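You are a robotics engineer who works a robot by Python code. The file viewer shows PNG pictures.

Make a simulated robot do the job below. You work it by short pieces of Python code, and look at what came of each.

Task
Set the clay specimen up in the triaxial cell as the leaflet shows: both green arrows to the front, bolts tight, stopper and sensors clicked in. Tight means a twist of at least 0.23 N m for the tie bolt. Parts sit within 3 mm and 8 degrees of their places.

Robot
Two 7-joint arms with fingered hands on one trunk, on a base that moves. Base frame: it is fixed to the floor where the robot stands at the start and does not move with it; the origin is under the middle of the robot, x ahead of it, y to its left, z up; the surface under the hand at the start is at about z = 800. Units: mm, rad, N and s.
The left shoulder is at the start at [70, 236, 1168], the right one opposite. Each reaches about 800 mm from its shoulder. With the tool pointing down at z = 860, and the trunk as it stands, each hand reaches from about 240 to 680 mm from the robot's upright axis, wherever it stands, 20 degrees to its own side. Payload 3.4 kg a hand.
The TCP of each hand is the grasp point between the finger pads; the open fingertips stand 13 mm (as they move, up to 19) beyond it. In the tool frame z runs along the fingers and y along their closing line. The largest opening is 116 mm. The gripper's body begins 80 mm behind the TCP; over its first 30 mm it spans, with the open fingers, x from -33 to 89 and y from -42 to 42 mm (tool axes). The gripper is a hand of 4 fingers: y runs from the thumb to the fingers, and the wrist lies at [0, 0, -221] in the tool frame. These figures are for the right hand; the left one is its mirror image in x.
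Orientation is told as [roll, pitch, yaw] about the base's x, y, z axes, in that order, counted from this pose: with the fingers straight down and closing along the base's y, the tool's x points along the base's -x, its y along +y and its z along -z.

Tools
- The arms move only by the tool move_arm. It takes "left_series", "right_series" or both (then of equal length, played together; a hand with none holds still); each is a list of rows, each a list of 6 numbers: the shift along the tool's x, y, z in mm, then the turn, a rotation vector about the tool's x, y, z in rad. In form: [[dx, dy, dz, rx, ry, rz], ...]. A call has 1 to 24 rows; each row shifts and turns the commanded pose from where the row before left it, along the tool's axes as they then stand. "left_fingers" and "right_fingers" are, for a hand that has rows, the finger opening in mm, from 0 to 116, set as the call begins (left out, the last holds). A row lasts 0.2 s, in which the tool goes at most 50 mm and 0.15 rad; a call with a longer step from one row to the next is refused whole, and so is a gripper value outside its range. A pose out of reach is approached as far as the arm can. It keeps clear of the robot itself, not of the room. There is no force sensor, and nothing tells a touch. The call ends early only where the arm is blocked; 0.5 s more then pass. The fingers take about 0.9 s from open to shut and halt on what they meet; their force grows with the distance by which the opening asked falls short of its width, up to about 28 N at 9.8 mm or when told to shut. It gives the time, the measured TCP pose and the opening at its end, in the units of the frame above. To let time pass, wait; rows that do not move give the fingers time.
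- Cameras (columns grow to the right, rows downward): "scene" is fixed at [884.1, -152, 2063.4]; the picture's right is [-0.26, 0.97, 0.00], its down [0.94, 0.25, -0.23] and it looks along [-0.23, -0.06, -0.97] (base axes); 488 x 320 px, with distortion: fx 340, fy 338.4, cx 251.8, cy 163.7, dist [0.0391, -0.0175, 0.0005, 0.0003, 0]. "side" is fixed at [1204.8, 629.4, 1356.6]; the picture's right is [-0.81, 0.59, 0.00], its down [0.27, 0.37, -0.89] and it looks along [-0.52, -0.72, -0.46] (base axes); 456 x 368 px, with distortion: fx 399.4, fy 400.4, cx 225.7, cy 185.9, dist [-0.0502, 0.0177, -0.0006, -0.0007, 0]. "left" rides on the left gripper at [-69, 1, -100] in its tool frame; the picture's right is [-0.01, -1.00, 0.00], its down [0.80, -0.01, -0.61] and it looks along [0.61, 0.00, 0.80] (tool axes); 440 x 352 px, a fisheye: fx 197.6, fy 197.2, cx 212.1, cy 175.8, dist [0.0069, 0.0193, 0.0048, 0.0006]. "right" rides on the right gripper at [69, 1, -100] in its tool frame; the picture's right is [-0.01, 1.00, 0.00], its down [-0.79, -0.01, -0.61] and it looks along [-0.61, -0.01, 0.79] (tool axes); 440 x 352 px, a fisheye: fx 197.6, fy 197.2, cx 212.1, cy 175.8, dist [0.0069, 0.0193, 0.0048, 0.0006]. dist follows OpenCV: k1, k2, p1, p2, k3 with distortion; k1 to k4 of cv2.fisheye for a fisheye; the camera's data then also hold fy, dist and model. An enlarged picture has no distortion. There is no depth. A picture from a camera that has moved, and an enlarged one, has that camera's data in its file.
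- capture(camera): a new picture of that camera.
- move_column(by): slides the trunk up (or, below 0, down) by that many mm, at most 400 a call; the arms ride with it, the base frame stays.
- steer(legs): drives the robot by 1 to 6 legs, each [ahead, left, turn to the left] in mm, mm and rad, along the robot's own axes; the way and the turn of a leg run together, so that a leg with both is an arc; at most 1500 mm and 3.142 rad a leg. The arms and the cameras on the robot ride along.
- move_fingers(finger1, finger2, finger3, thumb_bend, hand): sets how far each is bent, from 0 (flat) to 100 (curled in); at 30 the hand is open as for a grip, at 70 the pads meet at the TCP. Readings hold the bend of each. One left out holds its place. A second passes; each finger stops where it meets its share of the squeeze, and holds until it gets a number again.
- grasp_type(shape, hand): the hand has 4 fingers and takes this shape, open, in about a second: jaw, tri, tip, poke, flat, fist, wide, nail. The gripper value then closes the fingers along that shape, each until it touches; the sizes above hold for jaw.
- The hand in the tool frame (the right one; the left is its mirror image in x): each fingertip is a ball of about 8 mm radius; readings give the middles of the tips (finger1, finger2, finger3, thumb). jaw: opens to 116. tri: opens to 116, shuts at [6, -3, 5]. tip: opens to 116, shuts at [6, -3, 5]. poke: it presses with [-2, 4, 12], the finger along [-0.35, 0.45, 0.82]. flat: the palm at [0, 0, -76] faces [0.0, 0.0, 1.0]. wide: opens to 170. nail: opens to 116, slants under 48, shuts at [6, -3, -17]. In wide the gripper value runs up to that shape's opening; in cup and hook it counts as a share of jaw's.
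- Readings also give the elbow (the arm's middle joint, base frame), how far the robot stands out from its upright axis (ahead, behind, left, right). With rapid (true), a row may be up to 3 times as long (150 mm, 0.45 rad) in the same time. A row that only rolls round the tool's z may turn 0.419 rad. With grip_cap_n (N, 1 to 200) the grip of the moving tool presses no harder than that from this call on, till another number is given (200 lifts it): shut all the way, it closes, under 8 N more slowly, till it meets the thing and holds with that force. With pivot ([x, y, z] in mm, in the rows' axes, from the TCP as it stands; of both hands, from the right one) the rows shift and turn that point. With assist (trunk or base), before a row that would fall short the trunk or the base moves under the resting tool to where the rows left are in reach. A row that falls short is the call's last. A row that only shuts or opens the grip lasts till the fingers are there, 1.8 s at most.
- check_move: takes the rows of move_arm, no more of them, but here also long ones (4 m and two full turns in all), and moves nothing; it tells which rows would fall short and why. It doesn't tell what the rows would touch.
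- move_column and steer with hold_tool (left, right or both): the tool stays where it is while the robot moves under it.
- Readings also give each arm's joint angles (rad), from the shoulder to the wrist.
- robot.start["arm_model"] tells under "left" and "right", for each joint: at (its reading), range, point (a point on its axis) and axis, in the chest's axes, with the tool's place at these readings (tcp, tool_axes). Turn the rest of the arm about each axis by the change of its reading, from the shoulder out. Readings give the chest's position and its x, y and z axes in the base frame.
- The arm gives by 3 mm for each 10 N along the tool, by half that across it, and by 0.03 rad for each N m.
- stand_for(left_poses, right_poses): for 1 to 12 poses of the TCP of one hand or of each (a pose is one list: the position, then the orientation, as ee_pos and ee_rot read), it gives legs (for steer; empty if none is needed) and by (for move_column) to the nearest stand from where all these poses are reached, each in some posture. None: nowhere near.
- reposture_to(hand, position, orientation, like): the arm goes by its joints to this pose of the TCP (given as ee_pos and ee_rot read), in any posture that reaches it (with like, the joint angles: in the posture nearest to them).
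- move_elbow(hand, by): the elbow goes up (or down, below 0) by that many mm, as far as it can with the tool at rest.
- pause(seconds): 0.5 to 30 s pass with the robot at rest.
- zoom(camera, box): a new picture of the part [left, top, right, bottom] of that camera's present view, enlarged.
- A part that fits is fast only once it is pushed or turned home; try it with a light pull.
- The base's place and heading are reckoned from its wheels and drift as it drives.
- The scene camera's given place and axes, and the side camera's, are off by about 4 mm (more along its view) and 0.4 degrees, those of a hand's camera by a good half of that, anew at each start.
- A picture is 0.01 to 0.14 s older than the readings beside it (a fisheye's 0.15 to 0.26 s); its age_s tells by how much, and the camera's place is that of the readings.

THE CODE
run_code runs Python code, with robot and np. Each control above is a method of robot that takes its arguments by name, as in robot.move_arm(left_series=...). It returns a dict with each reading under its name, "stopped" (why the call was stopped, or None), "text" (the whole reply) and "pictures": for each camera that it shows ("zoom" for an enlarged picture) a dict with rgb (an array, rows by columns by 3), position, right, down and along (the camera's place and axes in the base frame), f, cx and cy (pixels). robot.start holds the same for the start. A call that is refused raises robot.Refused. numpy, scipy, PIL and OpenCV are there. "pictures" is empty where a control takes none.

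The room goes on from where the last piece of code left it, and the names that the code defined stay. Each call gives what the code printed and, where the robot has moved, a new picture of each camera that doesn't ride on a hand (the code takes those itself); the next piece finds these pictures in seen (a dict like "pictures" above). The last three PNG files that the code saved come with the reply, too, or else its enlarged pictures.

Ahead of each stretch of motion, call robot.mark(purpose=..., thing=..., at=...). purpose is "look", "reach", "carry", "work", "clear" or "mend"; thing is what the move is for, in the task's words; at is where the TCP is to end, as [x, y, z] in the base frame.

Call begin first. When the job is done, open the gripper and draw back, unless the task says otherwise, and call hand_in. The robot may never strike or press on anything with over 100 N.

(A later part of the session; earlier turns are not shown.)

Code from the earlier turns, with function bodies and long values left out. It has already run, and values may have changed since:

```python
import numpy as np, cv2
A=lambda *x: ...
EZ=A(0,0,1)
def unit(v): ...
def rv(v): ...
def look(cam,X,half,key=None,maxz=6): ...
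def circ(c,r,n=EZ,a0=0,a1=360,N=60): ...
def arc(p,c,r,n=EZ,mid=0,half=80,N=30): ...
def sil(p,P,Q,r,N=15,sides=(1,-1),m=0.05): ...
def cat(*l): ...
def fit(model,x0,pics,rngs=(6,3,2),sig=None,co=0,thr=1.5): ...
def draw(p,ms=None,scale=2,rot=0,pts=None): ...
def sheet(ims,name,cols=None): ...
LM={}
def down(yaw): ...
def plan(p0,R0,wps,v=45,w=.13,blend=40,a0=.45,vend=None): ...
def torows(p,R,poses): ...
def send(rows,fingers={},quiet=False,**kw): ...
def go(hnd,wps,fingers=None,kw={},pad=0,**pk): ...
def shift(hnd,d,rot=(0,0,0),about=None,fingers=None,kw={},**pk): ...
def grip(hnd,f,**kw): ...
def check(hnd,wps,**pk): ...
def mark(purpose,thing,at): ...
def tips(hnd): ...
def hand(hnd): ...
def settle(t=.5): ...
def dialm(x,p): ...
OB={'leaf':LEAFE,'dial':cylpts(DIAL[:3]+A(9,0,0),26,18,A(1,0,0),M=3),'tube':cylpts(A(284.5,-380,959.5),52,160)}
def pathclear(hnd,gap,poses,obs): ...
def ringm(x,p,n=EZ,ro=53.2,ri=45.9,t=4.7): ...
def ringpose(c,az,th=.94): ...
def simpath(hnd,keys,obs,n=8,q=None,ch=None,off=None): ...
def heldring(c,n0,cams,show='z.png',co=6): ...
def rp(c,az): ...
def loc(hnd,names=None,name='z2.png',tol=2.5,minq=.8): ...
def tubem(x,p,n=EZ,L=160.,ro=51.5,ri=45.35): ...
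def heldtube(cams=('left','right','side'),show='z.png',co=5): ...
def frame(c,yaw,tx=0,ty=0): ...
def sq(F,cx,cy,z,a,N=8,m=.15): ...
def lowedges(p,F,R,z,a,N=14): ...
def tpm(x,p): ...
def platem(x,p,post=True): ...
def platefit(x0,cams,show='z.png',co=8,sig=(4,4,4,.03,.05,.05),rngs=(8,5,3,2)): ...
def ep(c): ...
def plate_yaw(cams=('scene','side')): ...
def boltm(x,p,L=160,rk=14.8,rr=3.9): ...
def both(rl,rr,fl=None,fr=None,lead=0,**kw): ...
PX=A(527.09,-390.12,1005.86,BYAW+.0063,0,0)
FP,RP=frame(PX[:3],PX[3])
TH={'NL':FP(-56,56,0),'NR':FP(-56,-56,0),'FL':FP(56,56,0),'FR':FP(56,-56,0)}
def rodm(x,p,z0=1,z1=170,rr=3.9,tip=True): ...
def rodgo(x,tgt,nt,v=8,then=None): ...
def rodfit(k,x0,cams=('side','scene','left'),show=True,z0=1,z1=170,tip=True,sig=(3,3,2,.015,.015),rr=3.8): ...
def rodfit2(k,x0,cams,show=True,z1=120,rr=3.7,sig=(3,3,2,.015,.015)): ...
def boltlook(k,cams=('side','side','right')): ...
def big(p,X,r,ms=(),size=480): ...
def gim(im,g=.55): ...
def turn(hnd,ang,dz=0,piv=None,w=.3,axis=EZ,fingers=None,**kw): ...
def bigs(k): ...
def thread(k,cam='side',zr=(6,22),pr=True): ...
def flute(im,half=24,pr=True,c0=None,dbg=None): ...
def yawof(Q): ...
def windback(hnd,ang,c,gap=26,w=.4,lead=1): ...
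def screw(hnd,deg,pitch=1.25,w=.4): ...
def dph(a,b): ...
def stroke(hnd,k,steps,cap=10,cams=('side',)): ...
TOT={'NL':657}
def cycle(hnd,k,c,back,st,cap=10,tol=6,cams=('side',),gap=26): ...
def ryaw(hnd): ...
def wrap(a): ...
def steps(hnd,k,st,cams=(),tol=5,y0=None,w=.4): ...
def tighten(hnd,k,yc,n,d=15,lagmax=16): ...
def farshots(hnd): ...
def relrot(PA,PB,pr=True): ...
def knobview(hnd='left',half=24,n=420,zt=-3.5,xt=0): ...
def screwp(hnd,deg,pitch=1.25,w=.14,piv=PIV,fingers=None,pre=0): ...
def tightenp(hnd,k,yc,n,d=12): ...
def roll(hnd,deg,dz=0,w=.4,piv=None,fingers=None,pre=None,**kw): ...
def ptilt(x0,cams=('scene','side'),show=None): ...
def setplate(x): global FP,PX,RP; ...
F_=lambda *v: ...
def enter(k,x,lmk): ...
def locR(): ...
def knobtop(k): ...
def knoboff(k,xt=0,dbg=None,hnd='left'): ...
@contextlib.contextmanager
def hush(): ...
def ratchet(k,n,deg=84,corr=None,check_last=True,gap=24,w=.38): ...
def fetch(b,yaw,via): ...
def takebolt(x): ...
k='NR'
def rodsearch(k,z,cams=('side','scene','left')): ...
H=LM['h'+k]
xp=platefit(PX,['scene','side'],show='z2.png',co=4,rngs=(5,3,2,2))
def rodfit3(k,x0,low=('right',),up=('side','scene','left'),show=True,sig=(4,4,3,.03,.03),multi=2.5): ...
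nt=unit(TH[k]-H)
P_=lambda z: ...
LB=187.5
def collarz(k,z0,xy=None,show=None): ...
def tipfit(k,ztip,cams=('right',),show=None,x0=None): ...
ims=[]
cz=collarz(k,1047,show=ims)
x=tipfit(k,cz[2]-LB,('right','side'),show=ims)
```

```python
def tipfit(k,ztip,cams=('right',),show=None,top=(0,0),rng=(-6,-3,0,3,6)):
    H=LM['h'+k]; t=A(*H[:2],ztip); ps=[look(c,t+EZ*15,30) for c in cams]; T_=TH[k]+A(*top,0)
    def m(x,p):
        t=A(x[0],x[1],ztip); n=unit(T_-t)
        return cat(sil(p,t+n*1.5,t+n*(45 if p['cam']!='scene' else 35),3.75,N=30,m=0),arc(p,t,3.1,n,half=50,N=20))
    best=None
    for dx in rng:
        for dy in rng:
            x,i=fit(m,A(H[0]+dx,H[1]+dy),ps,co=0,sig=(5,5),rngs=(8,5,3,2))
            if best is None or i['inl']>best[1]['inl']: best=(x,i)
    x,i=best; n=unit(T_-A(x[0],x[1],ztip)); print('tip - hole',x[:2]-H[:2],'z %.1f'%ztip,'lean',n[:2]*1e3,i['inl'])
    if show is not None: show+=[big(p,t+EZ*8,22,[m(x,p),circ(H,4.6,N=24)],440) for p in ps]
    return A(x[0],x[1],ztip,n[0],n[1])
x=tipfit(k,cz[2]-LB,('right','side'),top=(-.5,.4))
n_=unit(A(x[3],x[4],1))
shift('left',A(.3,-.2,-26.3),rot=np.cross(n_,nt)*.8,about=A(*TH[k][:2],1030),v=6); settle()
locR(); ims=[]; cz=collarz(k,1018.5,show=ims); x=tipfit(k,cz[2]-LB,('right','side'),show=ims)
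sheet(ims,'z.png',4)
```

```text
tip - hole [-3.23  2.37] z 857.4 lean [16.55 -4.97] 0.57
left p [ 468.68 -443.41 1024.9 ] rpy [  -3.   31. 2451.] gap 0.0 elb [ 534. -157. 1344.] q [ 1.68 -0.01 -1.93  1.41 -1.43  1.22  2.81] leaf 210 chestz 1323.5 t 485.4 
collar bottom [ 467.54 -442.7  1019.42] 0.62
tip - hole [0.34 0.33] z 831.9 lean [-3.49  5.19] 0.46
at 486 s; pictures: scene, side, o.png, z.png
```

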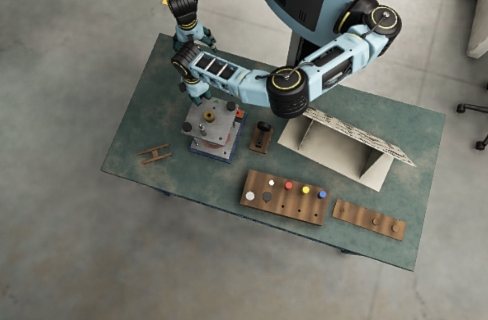

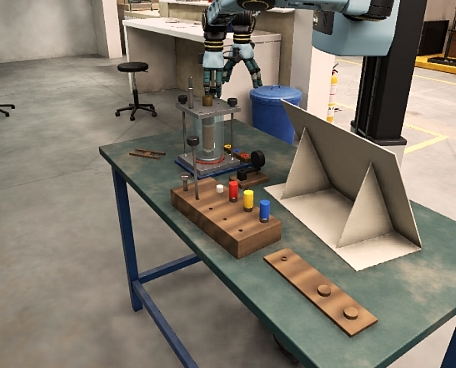

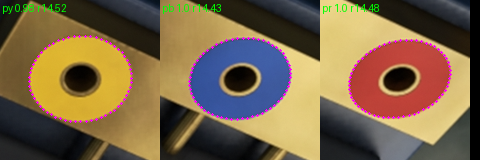

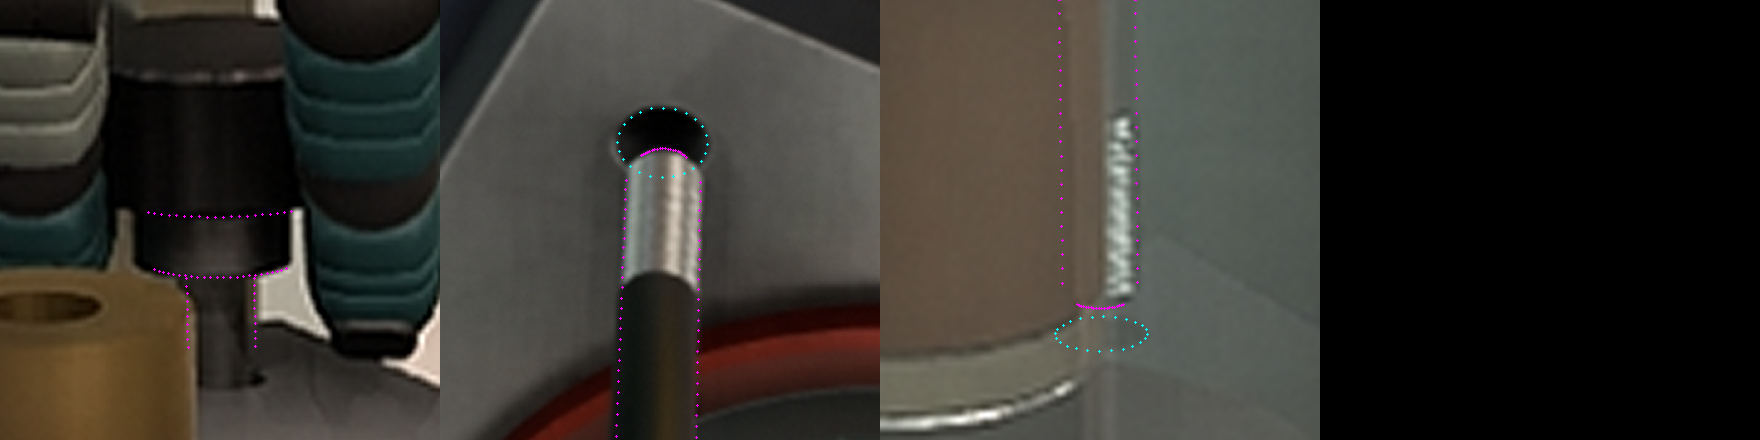

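```python
shift('left',A(0,0,-5.0),v=2); settle()
locR(); ims=[]; cz=collarz(k,1014.4,show=ims); x=tipfit(k,cz[2]-LB,('right',),show=ims,rng=(-2,0,2))
if np.linalg.norm(x[:2]-H[:2])<1.5:
    grip('left',24); TOT[k]=0
    e,Q=hand('left')
    go('left',[(A(*H[:2],knobtop(k)-3)+A(0,.5,0),down(2.53))],v=5); settle()
    locR(); thread(k,'right'); off,ph=knoboff(k,dbg=ims); ims+=bigs(k)[1:]
sheet(ims,'z.png',4)
```

```text
left p [ 467.48 -443.91 1021.9 ] rpy [  -3.   31. 2452.] gap 0.0 elb [ 533. -158. 1342.] q [ 1.68 -0.01 -1.94  1.41 -1.44  1.22  2.81] leaf 209 chestz 1323.5 t 487.0 
collar bottom [ 466.65 -442.6  1015.9 ] 0.55
tip - hole [-0.21  1.17] z 828.4 lean [-0.33  0.33] 0.71
left p [ 467.69 -445.41 1018.2 ] rpy [  -3.   31. 2452.] gap 25.9 elb [ 533. -159. 1341.] q [ 1.67 -0.01 -1.94  1.4  -1.44  1.22  2.81] leaf 208 chestz 1323.5 t 488.6 
left p [ 468.38 -442.81 1031.9 ] rpy [   0.    0. 2528.] gap 23.6 elb [ 534. -156. 1346.] q [ 1.69  0.   -1.92  1.4  -1.39  1.25  2.86] leaf 211 chestz 1323.5 t 490.0 
right thread top 19.35 step -16.0
   knob in tool x 3.4 y 1.5 top z -2.9 r 14.6 phase 2.2
at 491 s; pictures: scene, side, o.png, z.png
```

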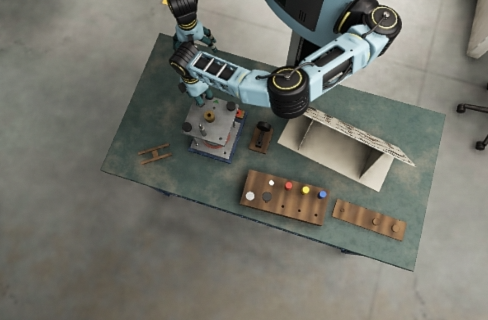

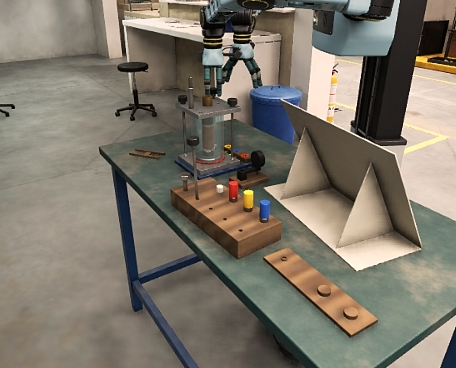

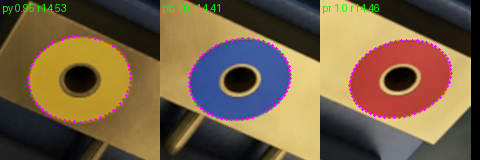

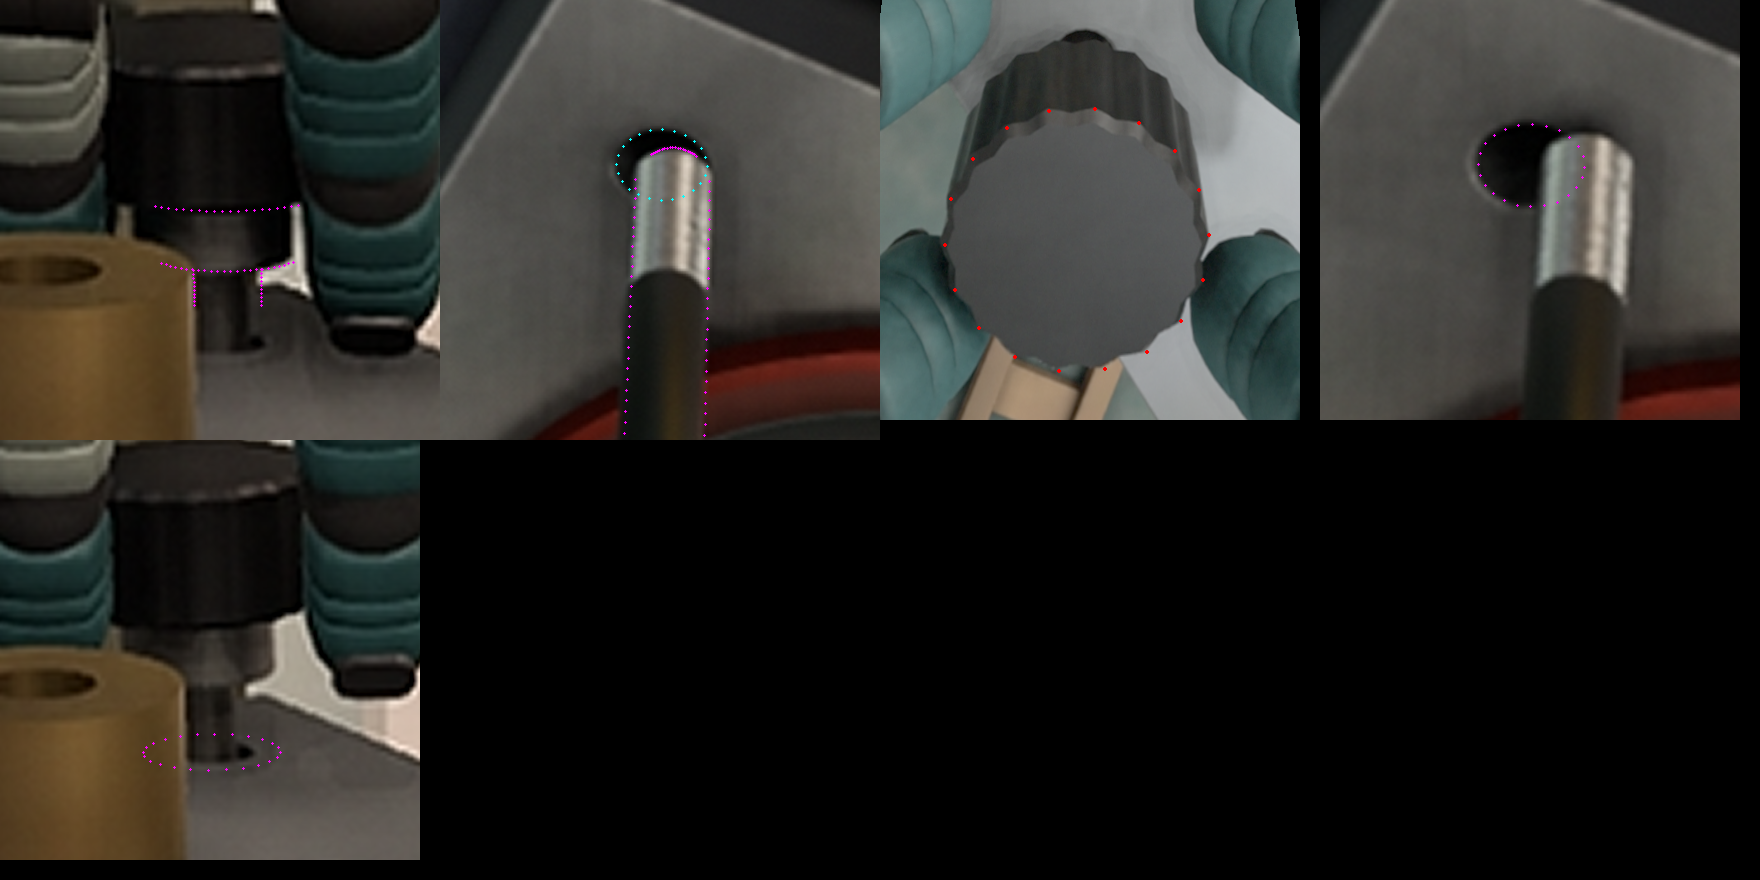

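```python
send({'left':[[.1,.7,-2.3,0,0,0],[.1,.7,-2.3,0,0,0]]})
grip('left',0,grip_cap_n=10); settle()
e,Q=hand('left'); print(((tips('left')-e)@Q).round(1).tolist())
locR(); ims=[]; cz=collarz(k,1016,show=ims); x=tipfit(k,cz[2]-LB,('right','side'),show=ims); flute(knobview(),dbg=ims)
sheet(ims,'z.png',4)
```

```text
left p [ 467.78 -443.61 1038.1 ] rpy [  -1.    0. 2528.] gap 23.6 elb [ 534. -157. 1347.] q [ 1.69 -0.   -1.91  1.39 -1.39  1.26  2.86] leaf 212 chestz 1323.5 t 491.4 
left p [ 467.98 -443.71 1037.6 ] rpy [  -1.   -1. 2528.] gap 2.8 elb [ 534. -157. 1347.] q [ 1.69 -0.   -1.91  1.39 -1.39  1.26  2.86] leaf 212 chestz 1323.5 t 492.8 
[[-19.1, 8.6, 3.8], [19.0, 8.8, 3.7], [19.1, -8.5, 2.5], [-18.1, -5.1, 4.6]]
collar bottom [ 466.52 -442.63 1016.75] 0.7
tip - hole [-2.42  4.52] z 829.2 lean [ 12.17 -18.62] 0.54
knob centre -0.6 -1.8 r 14.2 phase 6.6 contrast 0.14
at 493 s; pictures: scene, side, o.png, z.png
```

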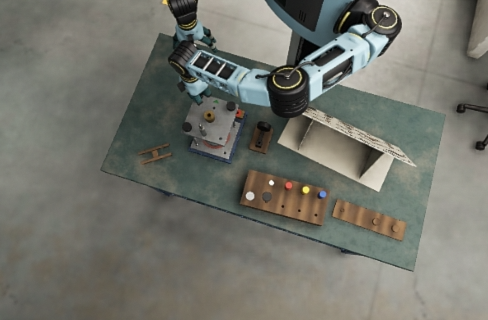

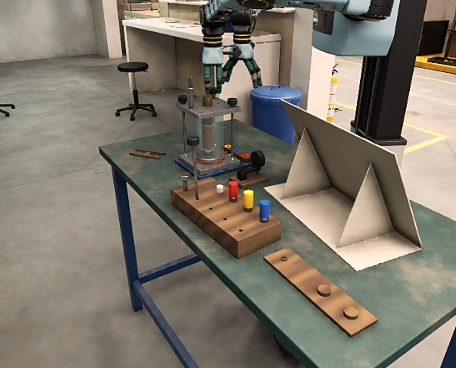

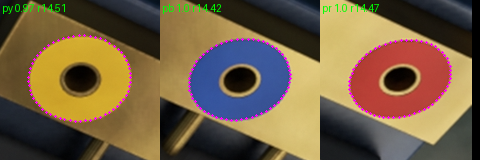

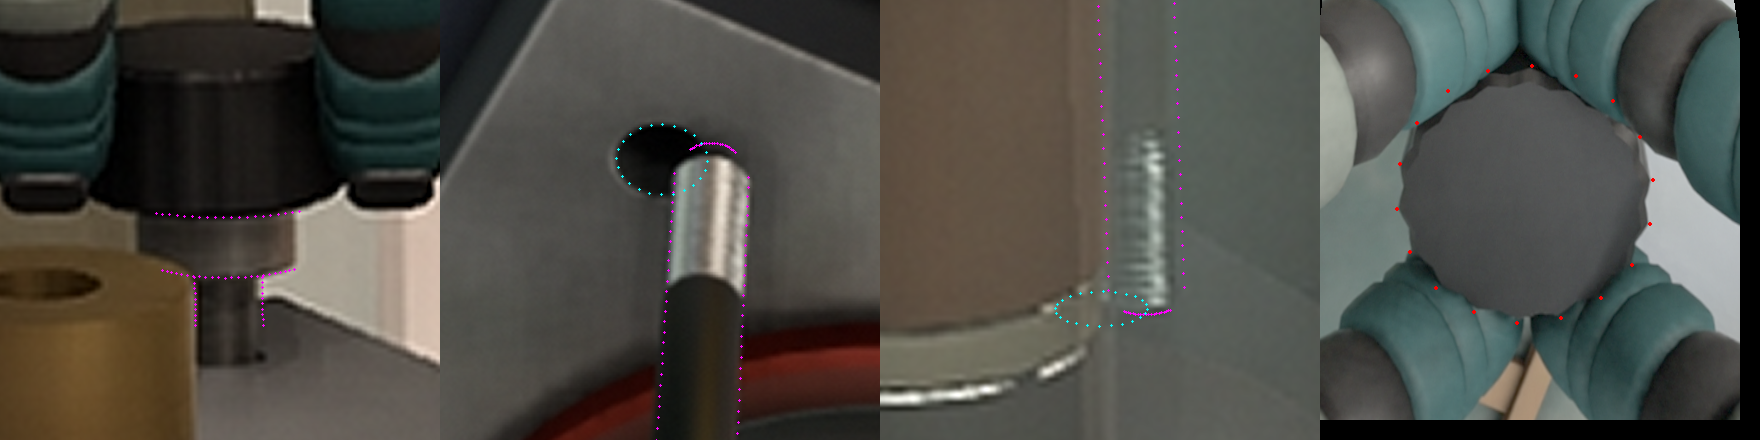

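```python
def tipfit(k,ztip,cams=('right',),show=None,top=(0,0),rng=(-4,0,4),LT=19.9):
    H=LM['h'+k]; t=A(*H[:2],ztip); ps=[look(c,t+EZ*15,30) for c in cams]; T_=TH[k]+A(*top,0)
    def m(x,p):
        t=A(x[0],x[1],ztip); n=unit(T_-t)
        return cat(sil(p,t+n*2,t+n*(45 if p['cam']!='scene' else 35),3.75,N=30,m=0),arc(p,t+n*LT,3.75,n,half=55,N=30))
    best=None
    for dx in rng:
        for dy in rng:
            x,i=fit(m,A(H[0]+dx,H[1]+dy),ps,co=0,sig=(5,5),rngs=(12,8,5,3,2))
            if best is None or i['inl']>best[1]['inl']: best=(x,i)
    x,i=best; n=unit(T_-A(x[0],x[1],ztip)); print('tip - hole',x[:2]-H[:2],'z %.1f'%ztip,'lean',n[:2]*1e3,i['inl'])
    if show is not None: show+=[big(p,t+EZ*8,22,[m(x,p),circ(H,4.6,N=24),arc(p,A(x[0],x[1],ztip),3.1,n,half=50,N=10)],440) for p in ps]
    return A(x[0],x[1],ztip,n[0],n[1])
ims=[]; x=tipfit(k,cz[2]-LB,('right',),show=ims)
d=H[:2]-x[:2]; rot=A(d[1],-d[0],0)/170*.9; print(rot)
shift('left',A(0,0,.5),rot=rot,about=A(*TH[k][:2],999),v=2,w=.012); settle()
locR(); cz=collarz(k,1017.2,show=ims); x=tipfit(k,cz[2]-LB,('right',),show=ims)
sheet(ims,'z.png',4)
```

```text
tip - hole [-1.37  4.89] z 829.2 lean [  6.22 -20.74] 0.8
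[-0.03 -0.01  0.  ]
left p [ 467.58 -443.21 1038.  ] rpy [  16.   21. 2528.] gap 2.5 elb [ 537. -153. 1349.] q [ 1.7   0.01 -1.91  1.43 -1.41  1.24  2.88] leaf 213 chestz 1323.5 t 494.3 
collar bottom [ 466.46 -442.64 1016.78] 0.72
tip - hole [0.63 0.43] z 829.3 lean [-5.12  4.54] 0.77
at 495 s; pictures: scene, side, o.png, z.png
```

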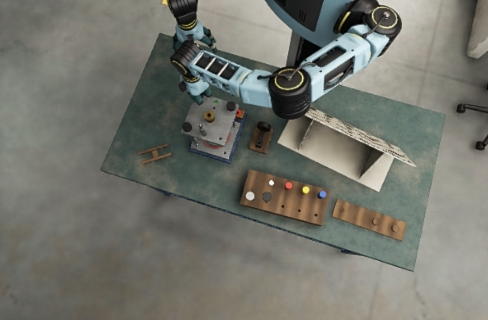

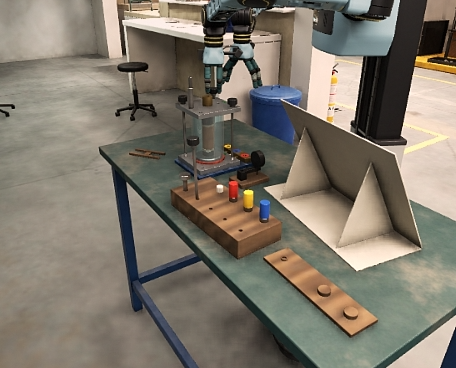

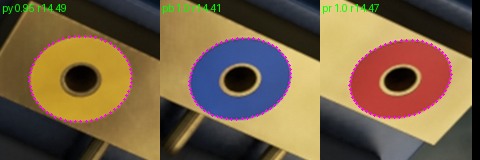

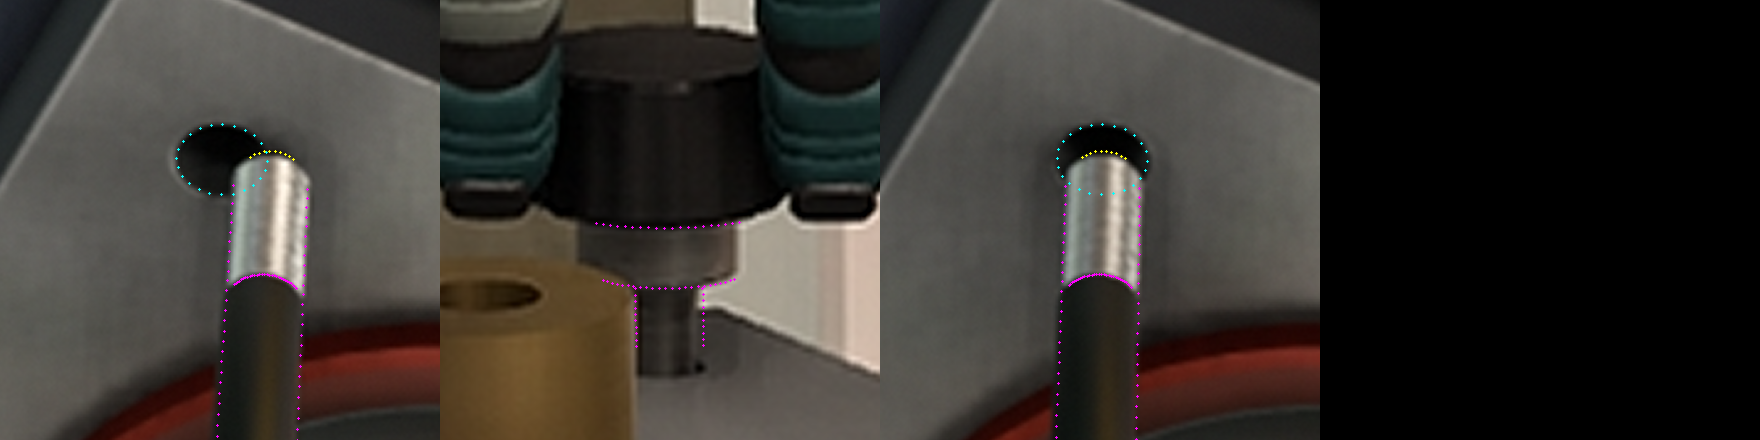

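```python
d=H[:2]-x[:2]; rot=A(d[1],-d[0],0)/170
e,Q=hand('left'); pv=A(*TH[k][:2],999); e1=pv+rv(rot)@(e-pv); Q1=rv(rot)@Q
send({'left':torows(e,Q,[(e1-EZ*.3,Q1),(e1-EZ*1.5,Q1),(e1-EZ*3.2,Q1),(e1-EZ*4.5,Q1),(e1-EZ*5.3,Q1)])}); settle()
locR(); ims=[]; cz=collarz(k,1011.5,show=ims); thread(k,'right'); flute(knobview(),dbg=ims)
sheet(ims+bigs(k)[1:2],'z.png',4)
```

```text
left p [ 467.67 -441.51 1032.6 ] rpy [  16.   21. 2528.] gap 2.4 elb [ 537. -153. 1347.] q [ 1.69  0.02 -1.92  1.43 -1.41  1.23  2.88] leaf 212 chestz 1323.5 t 496.1 
collar bottom [ 466.7  -442.61 1011.21] 0.67
right thread top 15.35 step -87.8
knob centre -0.2 -0.7 r 14.3 phase 6.4 contrast 0.17
at 497 s; pictures: scene, side, o.png, z.png
```

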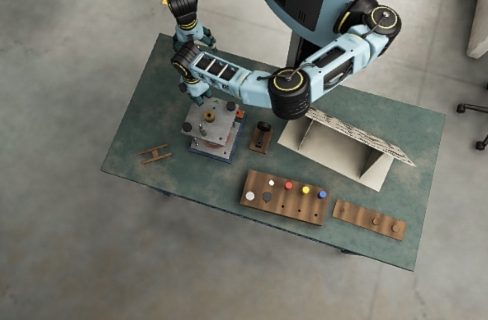

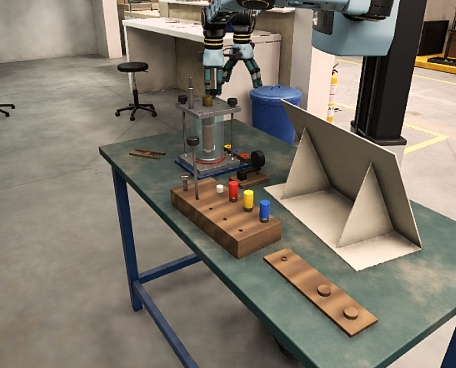

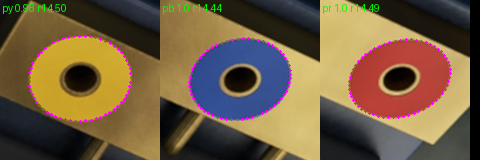

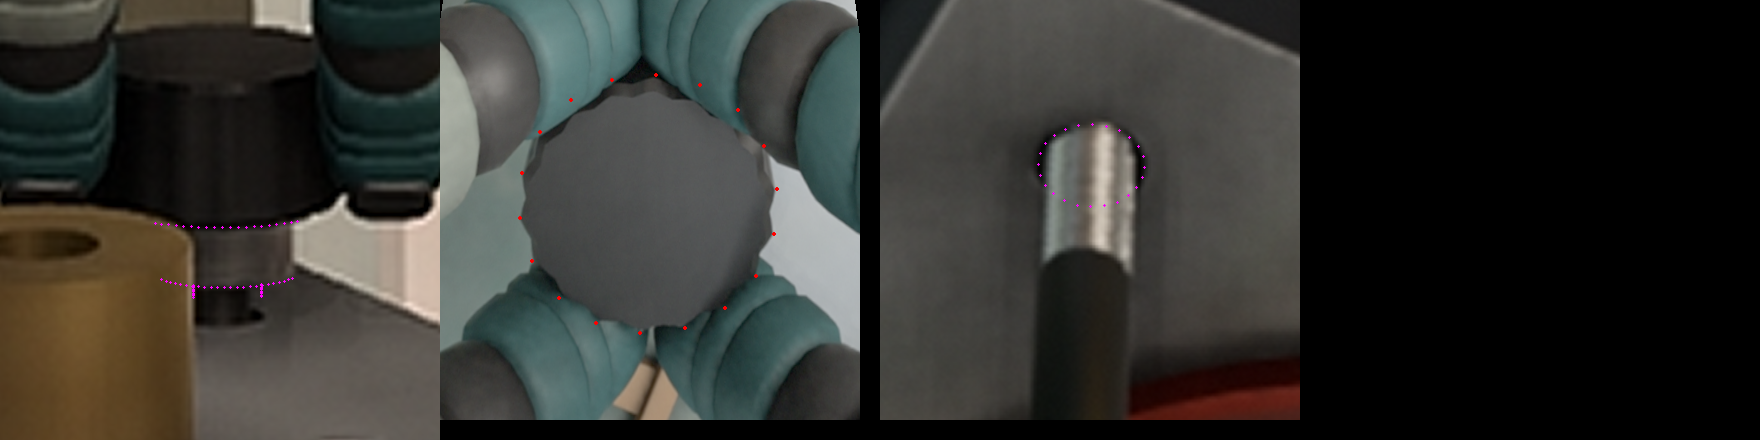

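```python
mark('work','tie bolt',A(*TH[k][:2],1026))
try: turn('left',-np.radians(330),dz=-1.3,w=.28)
except robot.Refused as ex:
    print('refused',ex); turn('left',-np.radians(165),dz=-.65,w=.14); turn('left',-np.radians(165),dz=-.65,w=.14)
TOT[k]=330; settle(); locR(); thread(k,'right')
windback('left',5.76,A(467.9,-443.4,knobtop(k)-3),gap=24,lead=2); settle()
dbg=[]; off,ph=knoboff(k,dbg=dbg)
sheet(dbg+bigs(k)[1:],'z.png',4)
```

```text
left p [ 467.48 -443.11 1030.1 ] rpy [  21.   17. 3055.] gap 2.3 elb [ 542. -148. 1317.] q [ 1.57  0.04 -1.79  1.43 -1.56  1.34 -2.86] leaf 193 chestz 1323.0 t 501.5 
right thread top 14.05 step -84.4
left p [ 467.28 -442.92 1031.  ] rpy [   4.   -4. 2534.] gap 23.6 elb [ 535. -157. 1345.] q [ 1.67 -0.   -1.92  1.39 -1.4   1.25  2.86] leaf 212 chestz 1326.4 t 506.1 
   knob in tool x 0.2 y 0.6 top z -2.8 r 14.4 phase 18.1
at 507 s; pictures: scene, side, o.png, z.png
```

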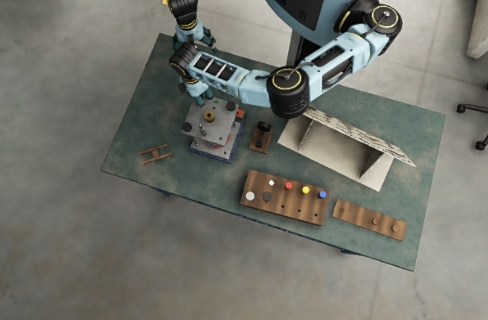

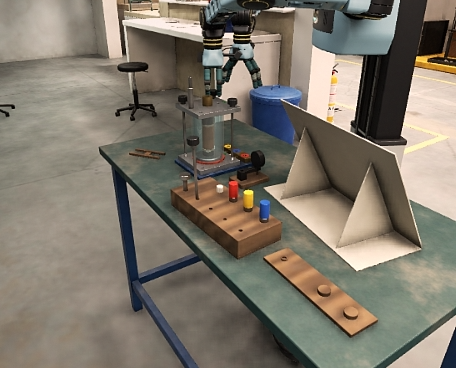

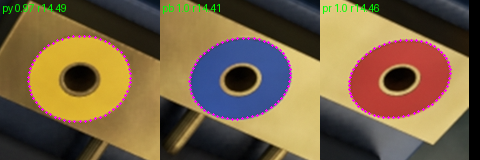

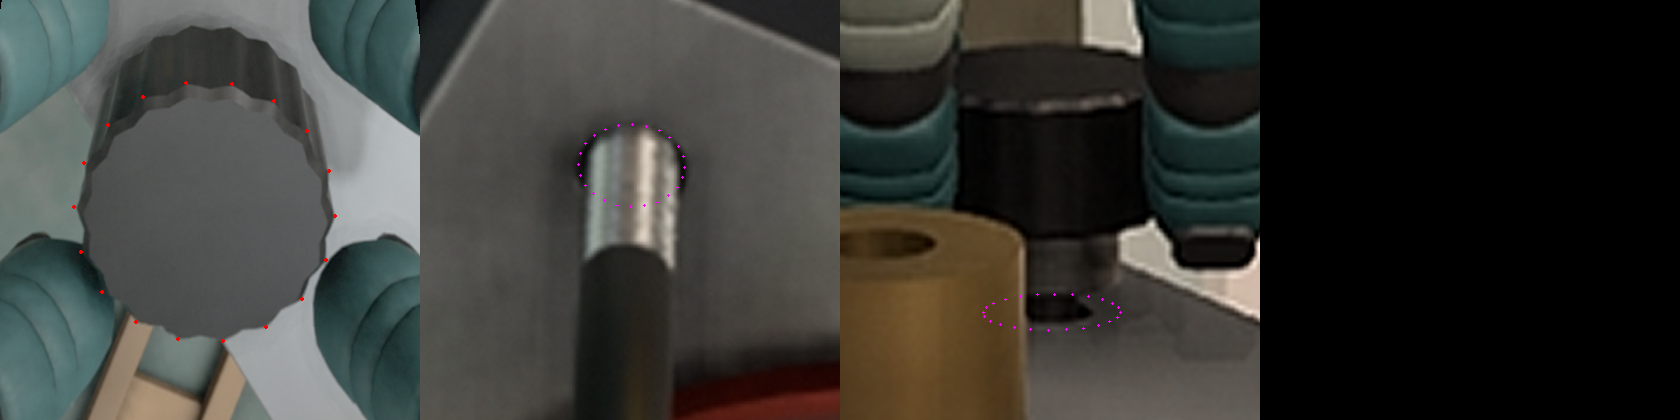

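```python
off,dbg=ratchet(k,3,deg=315,w=.4)
ims=[]; cz=collarz(k,1006.6,show=ims)
sheet(dbg+ims+bigs(k)[1:],'z.png',4)
```

```text
stroke 645 yaw -2.972..2.526 gap 2.3 t 515.3
stroke 960 yaw -2.975..2.527 gap 0.1 t 524.0
stroke 1275 yaw -2.974..2.527 gap 0.0 t 533.0
   knob in tool x 0.7 y 0.5 top z -4.0 r 14.4 phase 16.4
right thread top 11.10 step -84.5
   expected thread top 11.32
collar bottom [ 466.63 -442.6  1006.44] 0.59
at 533 s; pictures: scene, side, o.png, z.png
```

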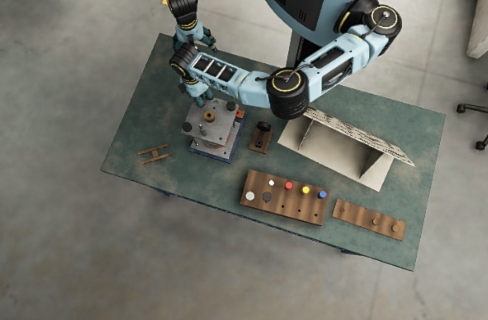

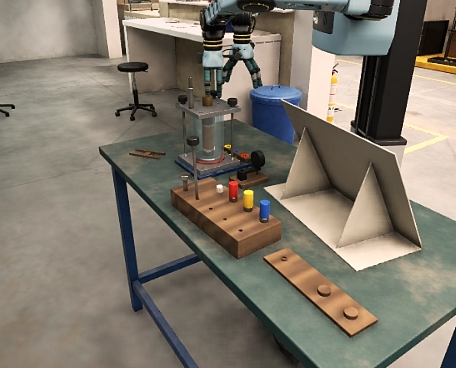

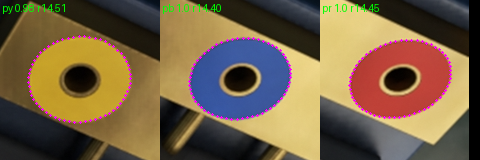

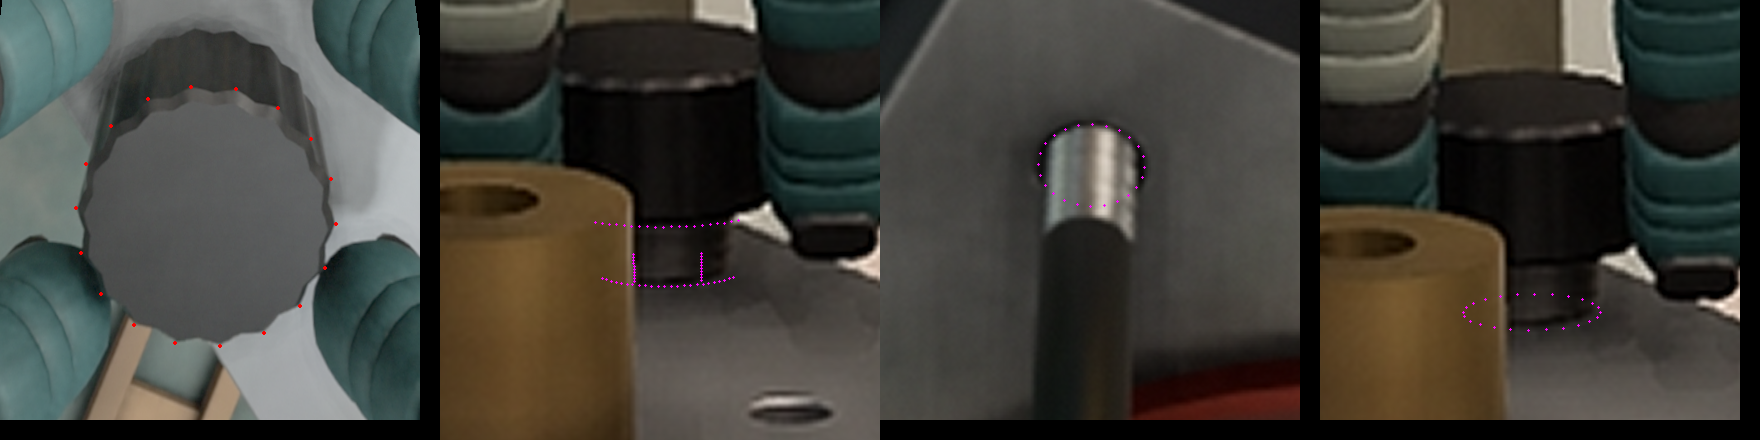

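```python
roll('left',180,dz=.6,fingers=0,pre=[[0]*6],w=.4); TOT[k]+=180
mark('clear','tie bolt',A(*TH[k][:2],1075))
grip('left',30); settle(); locR(); thread(k,'right'); setplate(ptilt(PX))
ps=[look('scene',A(730,-143,960),70),look('side',A(730,-143,935),95)]
best=None
for dx in(-5,0,5):
    for dy in(-8,-4,0):
        x,i=fit(lambda x,p:boltm(x,p,rk=14.5,rr=3.7),[729+dx,-142+dy,1016.6,dx/190,dy/190],ps,co=2,sig=(4,4,.5,.03,.03))
        if best is None or i['inl']>best[1]: best=(x,i['inl'])
x=best[0]; print(x[:3],x[3:]*1e3,best[1])
sheet([draw(p,[boltm(x,p,rk=14.5,rr=3.7)],scale=1.35) for p in ps],'z.png')
```

```text
left p [ 468.38 -442.31 1025.9 ] rpy [   3.    3. -610.] gap 0.0 elb [ 538. -153. 1319.] q [ 1.58  0.02 -1.82  1.38 -1.52  1.33 -0.27] leaf 195 chestz 1323.9 t 536.9 
left p [ 468.08 -442.21 1026.2 ] rpy [   1.    3. -608.] gap 30.3 elb [ 538. -153. 1319.] q [ 1.58  0.02 -1.81  1.38 -1.52  1.33 -0.27] leaf 195 chestz 1323.9 t 538.0 
right thread top 10.50 step -78.2
plate centre [ 526.76 -390.1  1005.83] yaw-base mrad 0.6 tilt [-3.13  4.92] {'inl': 0.69, 'med': 0.37, 'sd': array([0.07, 0.07, 0.07, 0.  , 0.  , 0.  ])}
[ 732.63 -146.38 1016.89] [28.51 -0.2 ] 0.65
at 539 s; pictures: scene, side, o.png, z.png
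```

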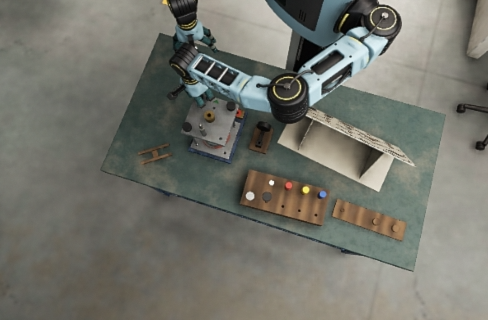

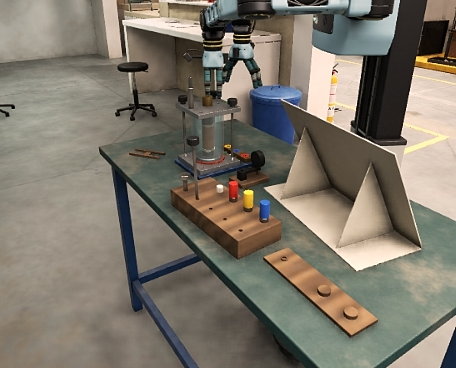

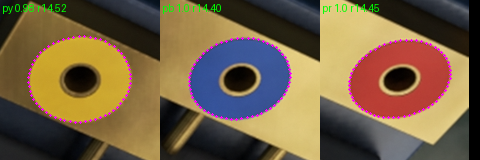

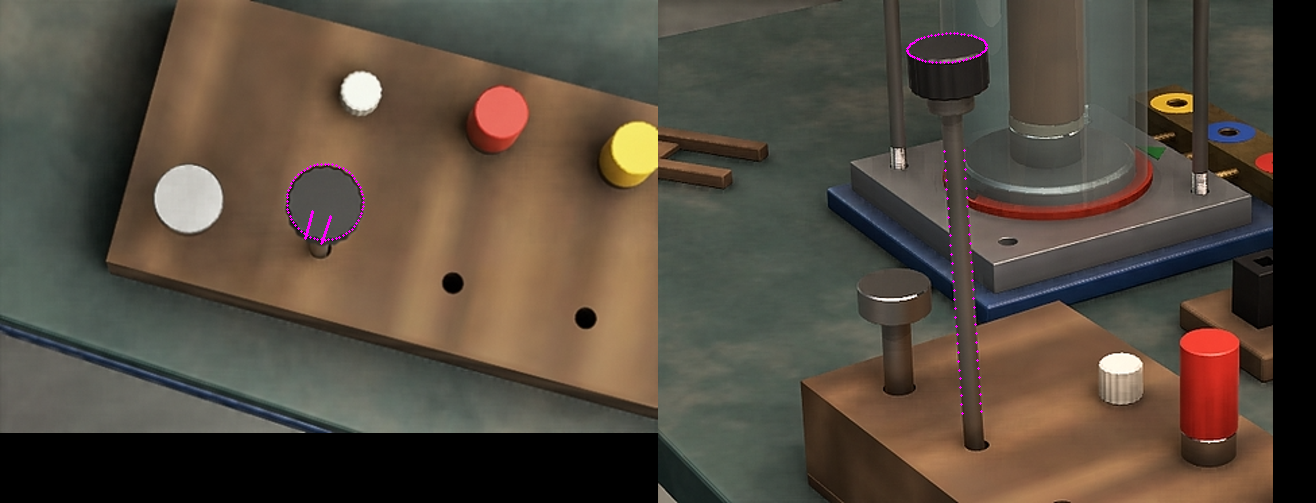

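```python
LM['b1']=x[:3].copy()
def fetch(b,yaw,via,n=EZ):
    e,Q=hand('left'); G=A(*LM[b][:2],1013); R_=rv(np.cross(EZ,n))@down(yaw)
    wps=[*via,(A(690,G[1]-40,1085),R_),(G+n*48,R_),(G+n*22,R_)]
    fine=plan(e,Q,wps,v=8,blend=30); cl=pathclear('left',34,fine,{n_:OB[n_] for n_ in('post','bush','leaf')}); print(cl)
    assert min(v[0] for v in cl.values())>3
    mark('reach','tie bolt',G)
    go('left',wps,fingers=34,v=42,blend=30); settle()
    o=loc('left',[s for s in('blu','yel','red','stop','pist')],name='o.png')
    ps=[look('left',LM[b]-EZ*15,45),look('side',LM[b]-EZ*80,95)]
    x,i=fit(lambda x,p:boltm(x,p,rk=14.5,rr=3.7),[*LM[b][:2],1016.6,n[0],n[1]],ps,co=4,sig=(3,3,.5,.02,.02)); print('knob',x[:3],x[3:]*1e3,i['inl'],'rel',x[:3]-hand('left')[0])
    sheet([draw(p,scale=1.35) for p in ps],'z.png'); return x
e,Q=hand('left')
x=fetch('b1',-.87,[(e+EZ*55,None),(A(505,-345,1085),down(-.7)),(A(600,-255,1085),down(-.8))],n=unit(A(.021,-.021,1)))
```

```text
{'post': (45.1, [-19.0, 52.0, -31.0]), 'bush': (13.9, [-19.0, 41.0, -17.0]), 'leaf': (153.1, [19.0, 25.0, 5.0])}
left p [ 731.86 -148.55 1033.7 ] rpy [  -4.   25. -869.] gap 33.5 elb [ 577.  102. 1325.] q [ 1.61  0.99 -1.83  1.54 -1.53  1.36 -1.34] leaf 200 chestz 1327.0 t 542.7 
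left located by ['yel']
left p [ 732.37 -148.24 1033.99] rpy [  -5.   26. -870.] gap 33.5 elb [ 577.  102. 1325.] q [ 1.61  0.99 -1.83  1.54 -1.53  1.36 -1.34] leaf 200 chestz 1327.0 t 543.2 
knob [ 732.83 -146.72 1016.65] [ 19.36 -20.41] 0.73 rel [  0.46   1.52 -17.34]
at 543 s; pictures: scene, side, o.png, z.png
```

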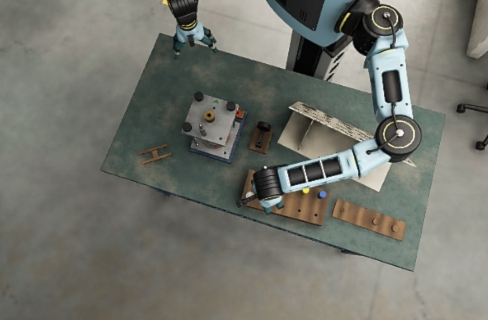

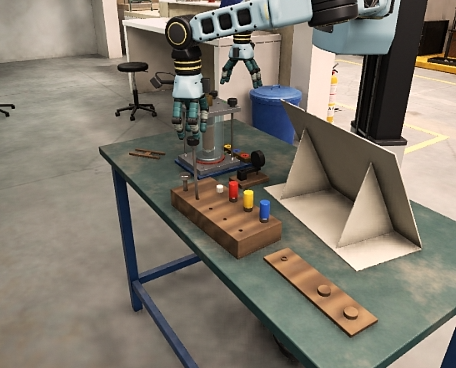

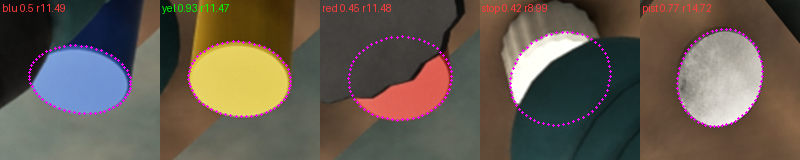

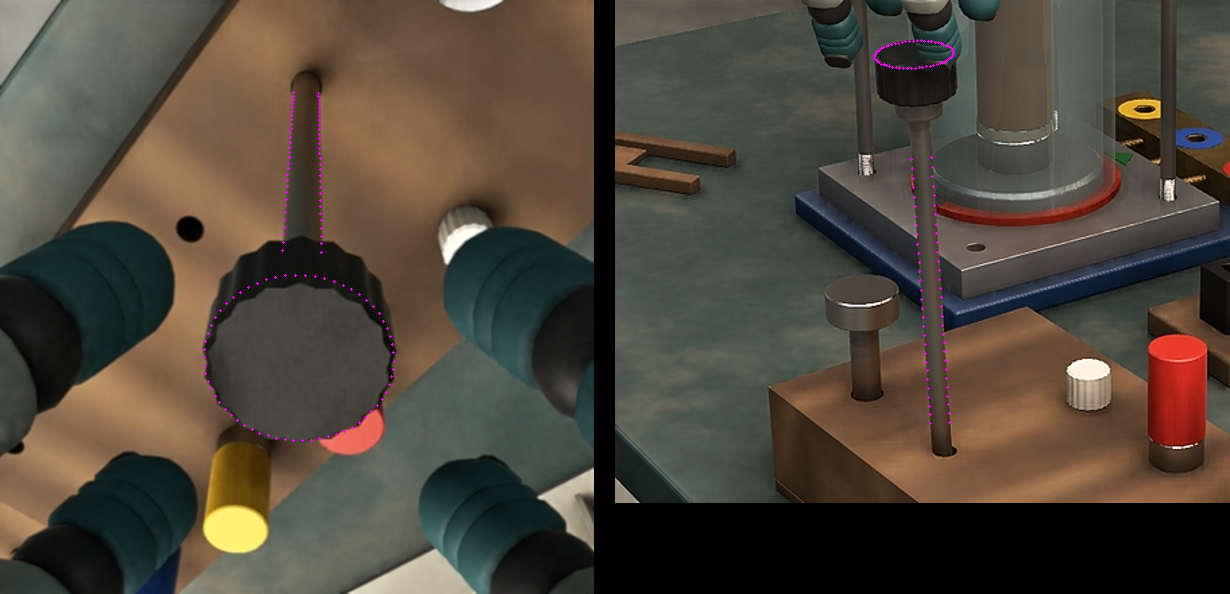

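```python
e,Q=hand('left'); KB=x[:3].copy(); n_=unit(A(x[3],x[4],1))
go('left',[(KB-n_*2.3,Q)],v=8)
grip('left',0,grip_cap_n=10); settle()
dbg=[]; flute(knobview(),dbg=dbg); k='FL'
mark('carry','tie bolt',A(*TH[k][:2],1030))
shift('left',A(0,0,24),rot=np.cross(n_,EZ),about=KB-n_*188,v=8,w=.01); settle()
e,Q=hand('left'); print(((tips('left')-e)@Q).round(1).tolist()); flute(knobview(),dbg=dbg)
sheet(dbg+[big(look('side',KB-EZ*60,110),KB-EZ*60,120,size=420)],'z.png',3)
wps=[(A(e[0],e[1],1150),None),(A(680,-205,1236),None),(A(605,-310,1238),None),(A(*TH[k][:2],1232),down(-.87))]
ps=plan(e,Q,wps,v=8,blend=40); P=np.array([p for p,_ in ps]); T=P-EZ*208
for n2,c_,zt_ in(('post',FP(58.2,0,0),1098),('bush',FP(0,0,0),1034),('pist',LM['pist'],898)):
    m=T[:,2]<zt_+8; print(n2,np.linalg.norm(T[m,:2]-c_[:2],axis=1).min())
print('lowest tip over plate',T[T[:,1]<-300,2].min()); check('left',wps,v=38,blend=40)
```

```text
left p [ 732.25 -146.45 1015.7 ] rpy [  -4.   25. -869.] gap 33.5 elb [ 579.   99. 1322.] q [ 1.62  0.98 -1.9   1.53 -1.52  1.31 -1.35] leaf 196 chestz 1323.2 t 544.6 
left p [ 733.25 -146.95 1015.9 ] rpy [  -5.   28. -872.] gap 0.1 elb [ 579.   99. 1322.] q [ 1.62  0.97 -1.9   1.52 -1.52  1.31 -1.35] leaf 196 chestz 1323.3 t 546.3 
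knob centre -0.4 -0.9 r 14.1 phase 12.3 contrast 0.17
left p [ 730.33 -143.16 1038.4 ] rpy [  -2.   -6. -872.] gap 0.1 elb [ 574.  114. 1329.] q [ 1.66  1.03 -1.88  1.61 -1.53  1.33 -1.32] leaf 201 chestz 1323.3 t 548.3 
[[-19.1, 7.5, 3.3], [18.5, 6.4, 4.1], [18.7, -8.4, 4.2], [-20.3, -4.7, 4.3]]
knob centre -0.1 -0.6 r 14.2 phase 13.8 contrast 0.16
post 56.043197626052105
bush 79.19595949449821
pist 59.19121823472779
lowest tip over plate 1024.000000000296
12 rows: every row is in reach
left fingertips at the last pose, as now bent (base frame): [[602.0, -348.0, 1228.0], [577.0, -319.0, 1228.0], [566.0, -329.0, 1228.0], [593.0, -357.0, 1228.0]]
at 549 s; pictures: scene, side, z.png
```

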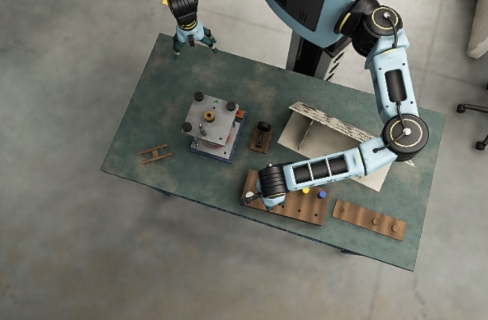

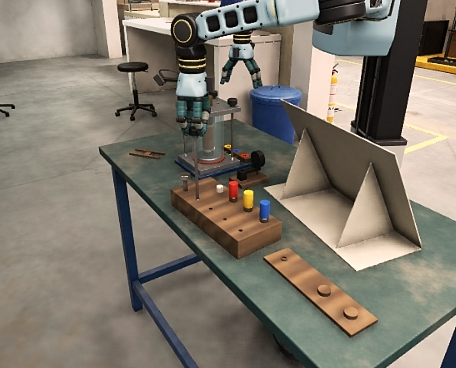

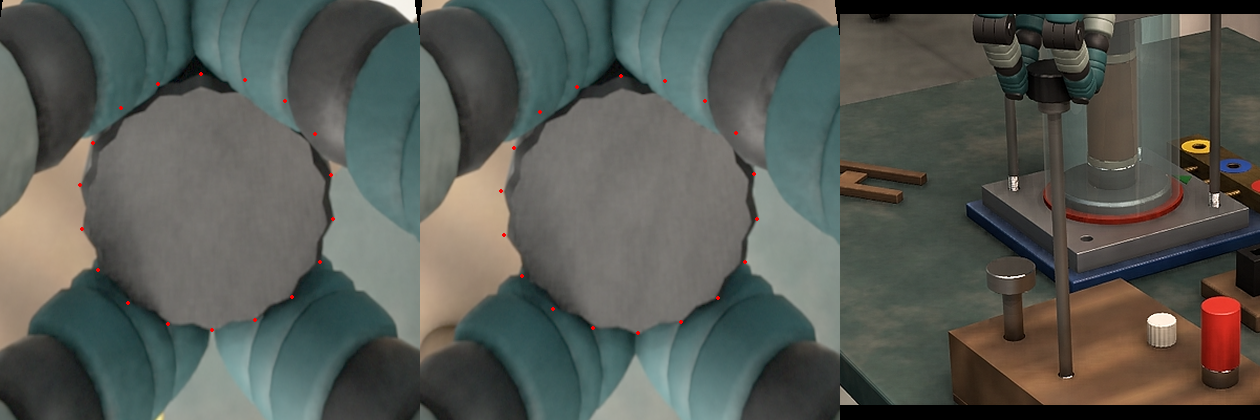

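```python
go('left',wps,v=38,blend=40); settle(.8)
setplate(ptilt(PX))
o=loc('left',['vent','bush','hFR'],name='o.png')
e,Q=hand('left'); print(((tips('left')-e)@Q).round(1).tolist())
H=LM['h'+k]; nt=unit(TH[k]-H); print(nt*1e3)
x=rodfit(k,rodsearch(k,e[2]-207))
```

```text
left p [ 586.8  -337.26 1232.1 ] rpy [   1.    0. -870.] gap 0.1 elb [ 572.  -32. 1419.] q [ 1.96  0.46 -1.68  1.53 -1.23  1.66 -0.82] leaf 238 chestz 1323.9 t 552.6 
plate centre [ 526.64 -390.02 1005.85] yaw-base mrad 1.3 tilt [-3.06  7.51] {'inl': 0.54, 'med': 0.42, 'sd': array([0.09, 0.11, 0.07, 0.  , 0.  , 0.  ])}
left located by ['vent', 'bush']
left p [ 585.22 -336.84 1231.56] rpy [   2.    0. -870.] gap 0.1 elb [ 571.  -32. 1419.] q [ 1.96  0.46 -1.67  1.54 -1.23  1.66 -0.82] leaf 238 chestz 1323.9 t 553.4 
[[-19.1, 7.5, 3.3], [18.3, 5.0, 3.4], [19.7, -7.6, 3.3], [-19.9, -3.7, 3.9]]
[ -1.41   6.81 999.98]
tip [ 583.71 -332.75 1025.15] lean [  2.61 -24.17] inl 0.7 | at top hole [-1.96  4.89] at base hole [-2.68 10.4 ] | tcp-tip [  1.5   -4.08 206.41]
at 553 s; pictures: scene, side, o.png, z.png
```

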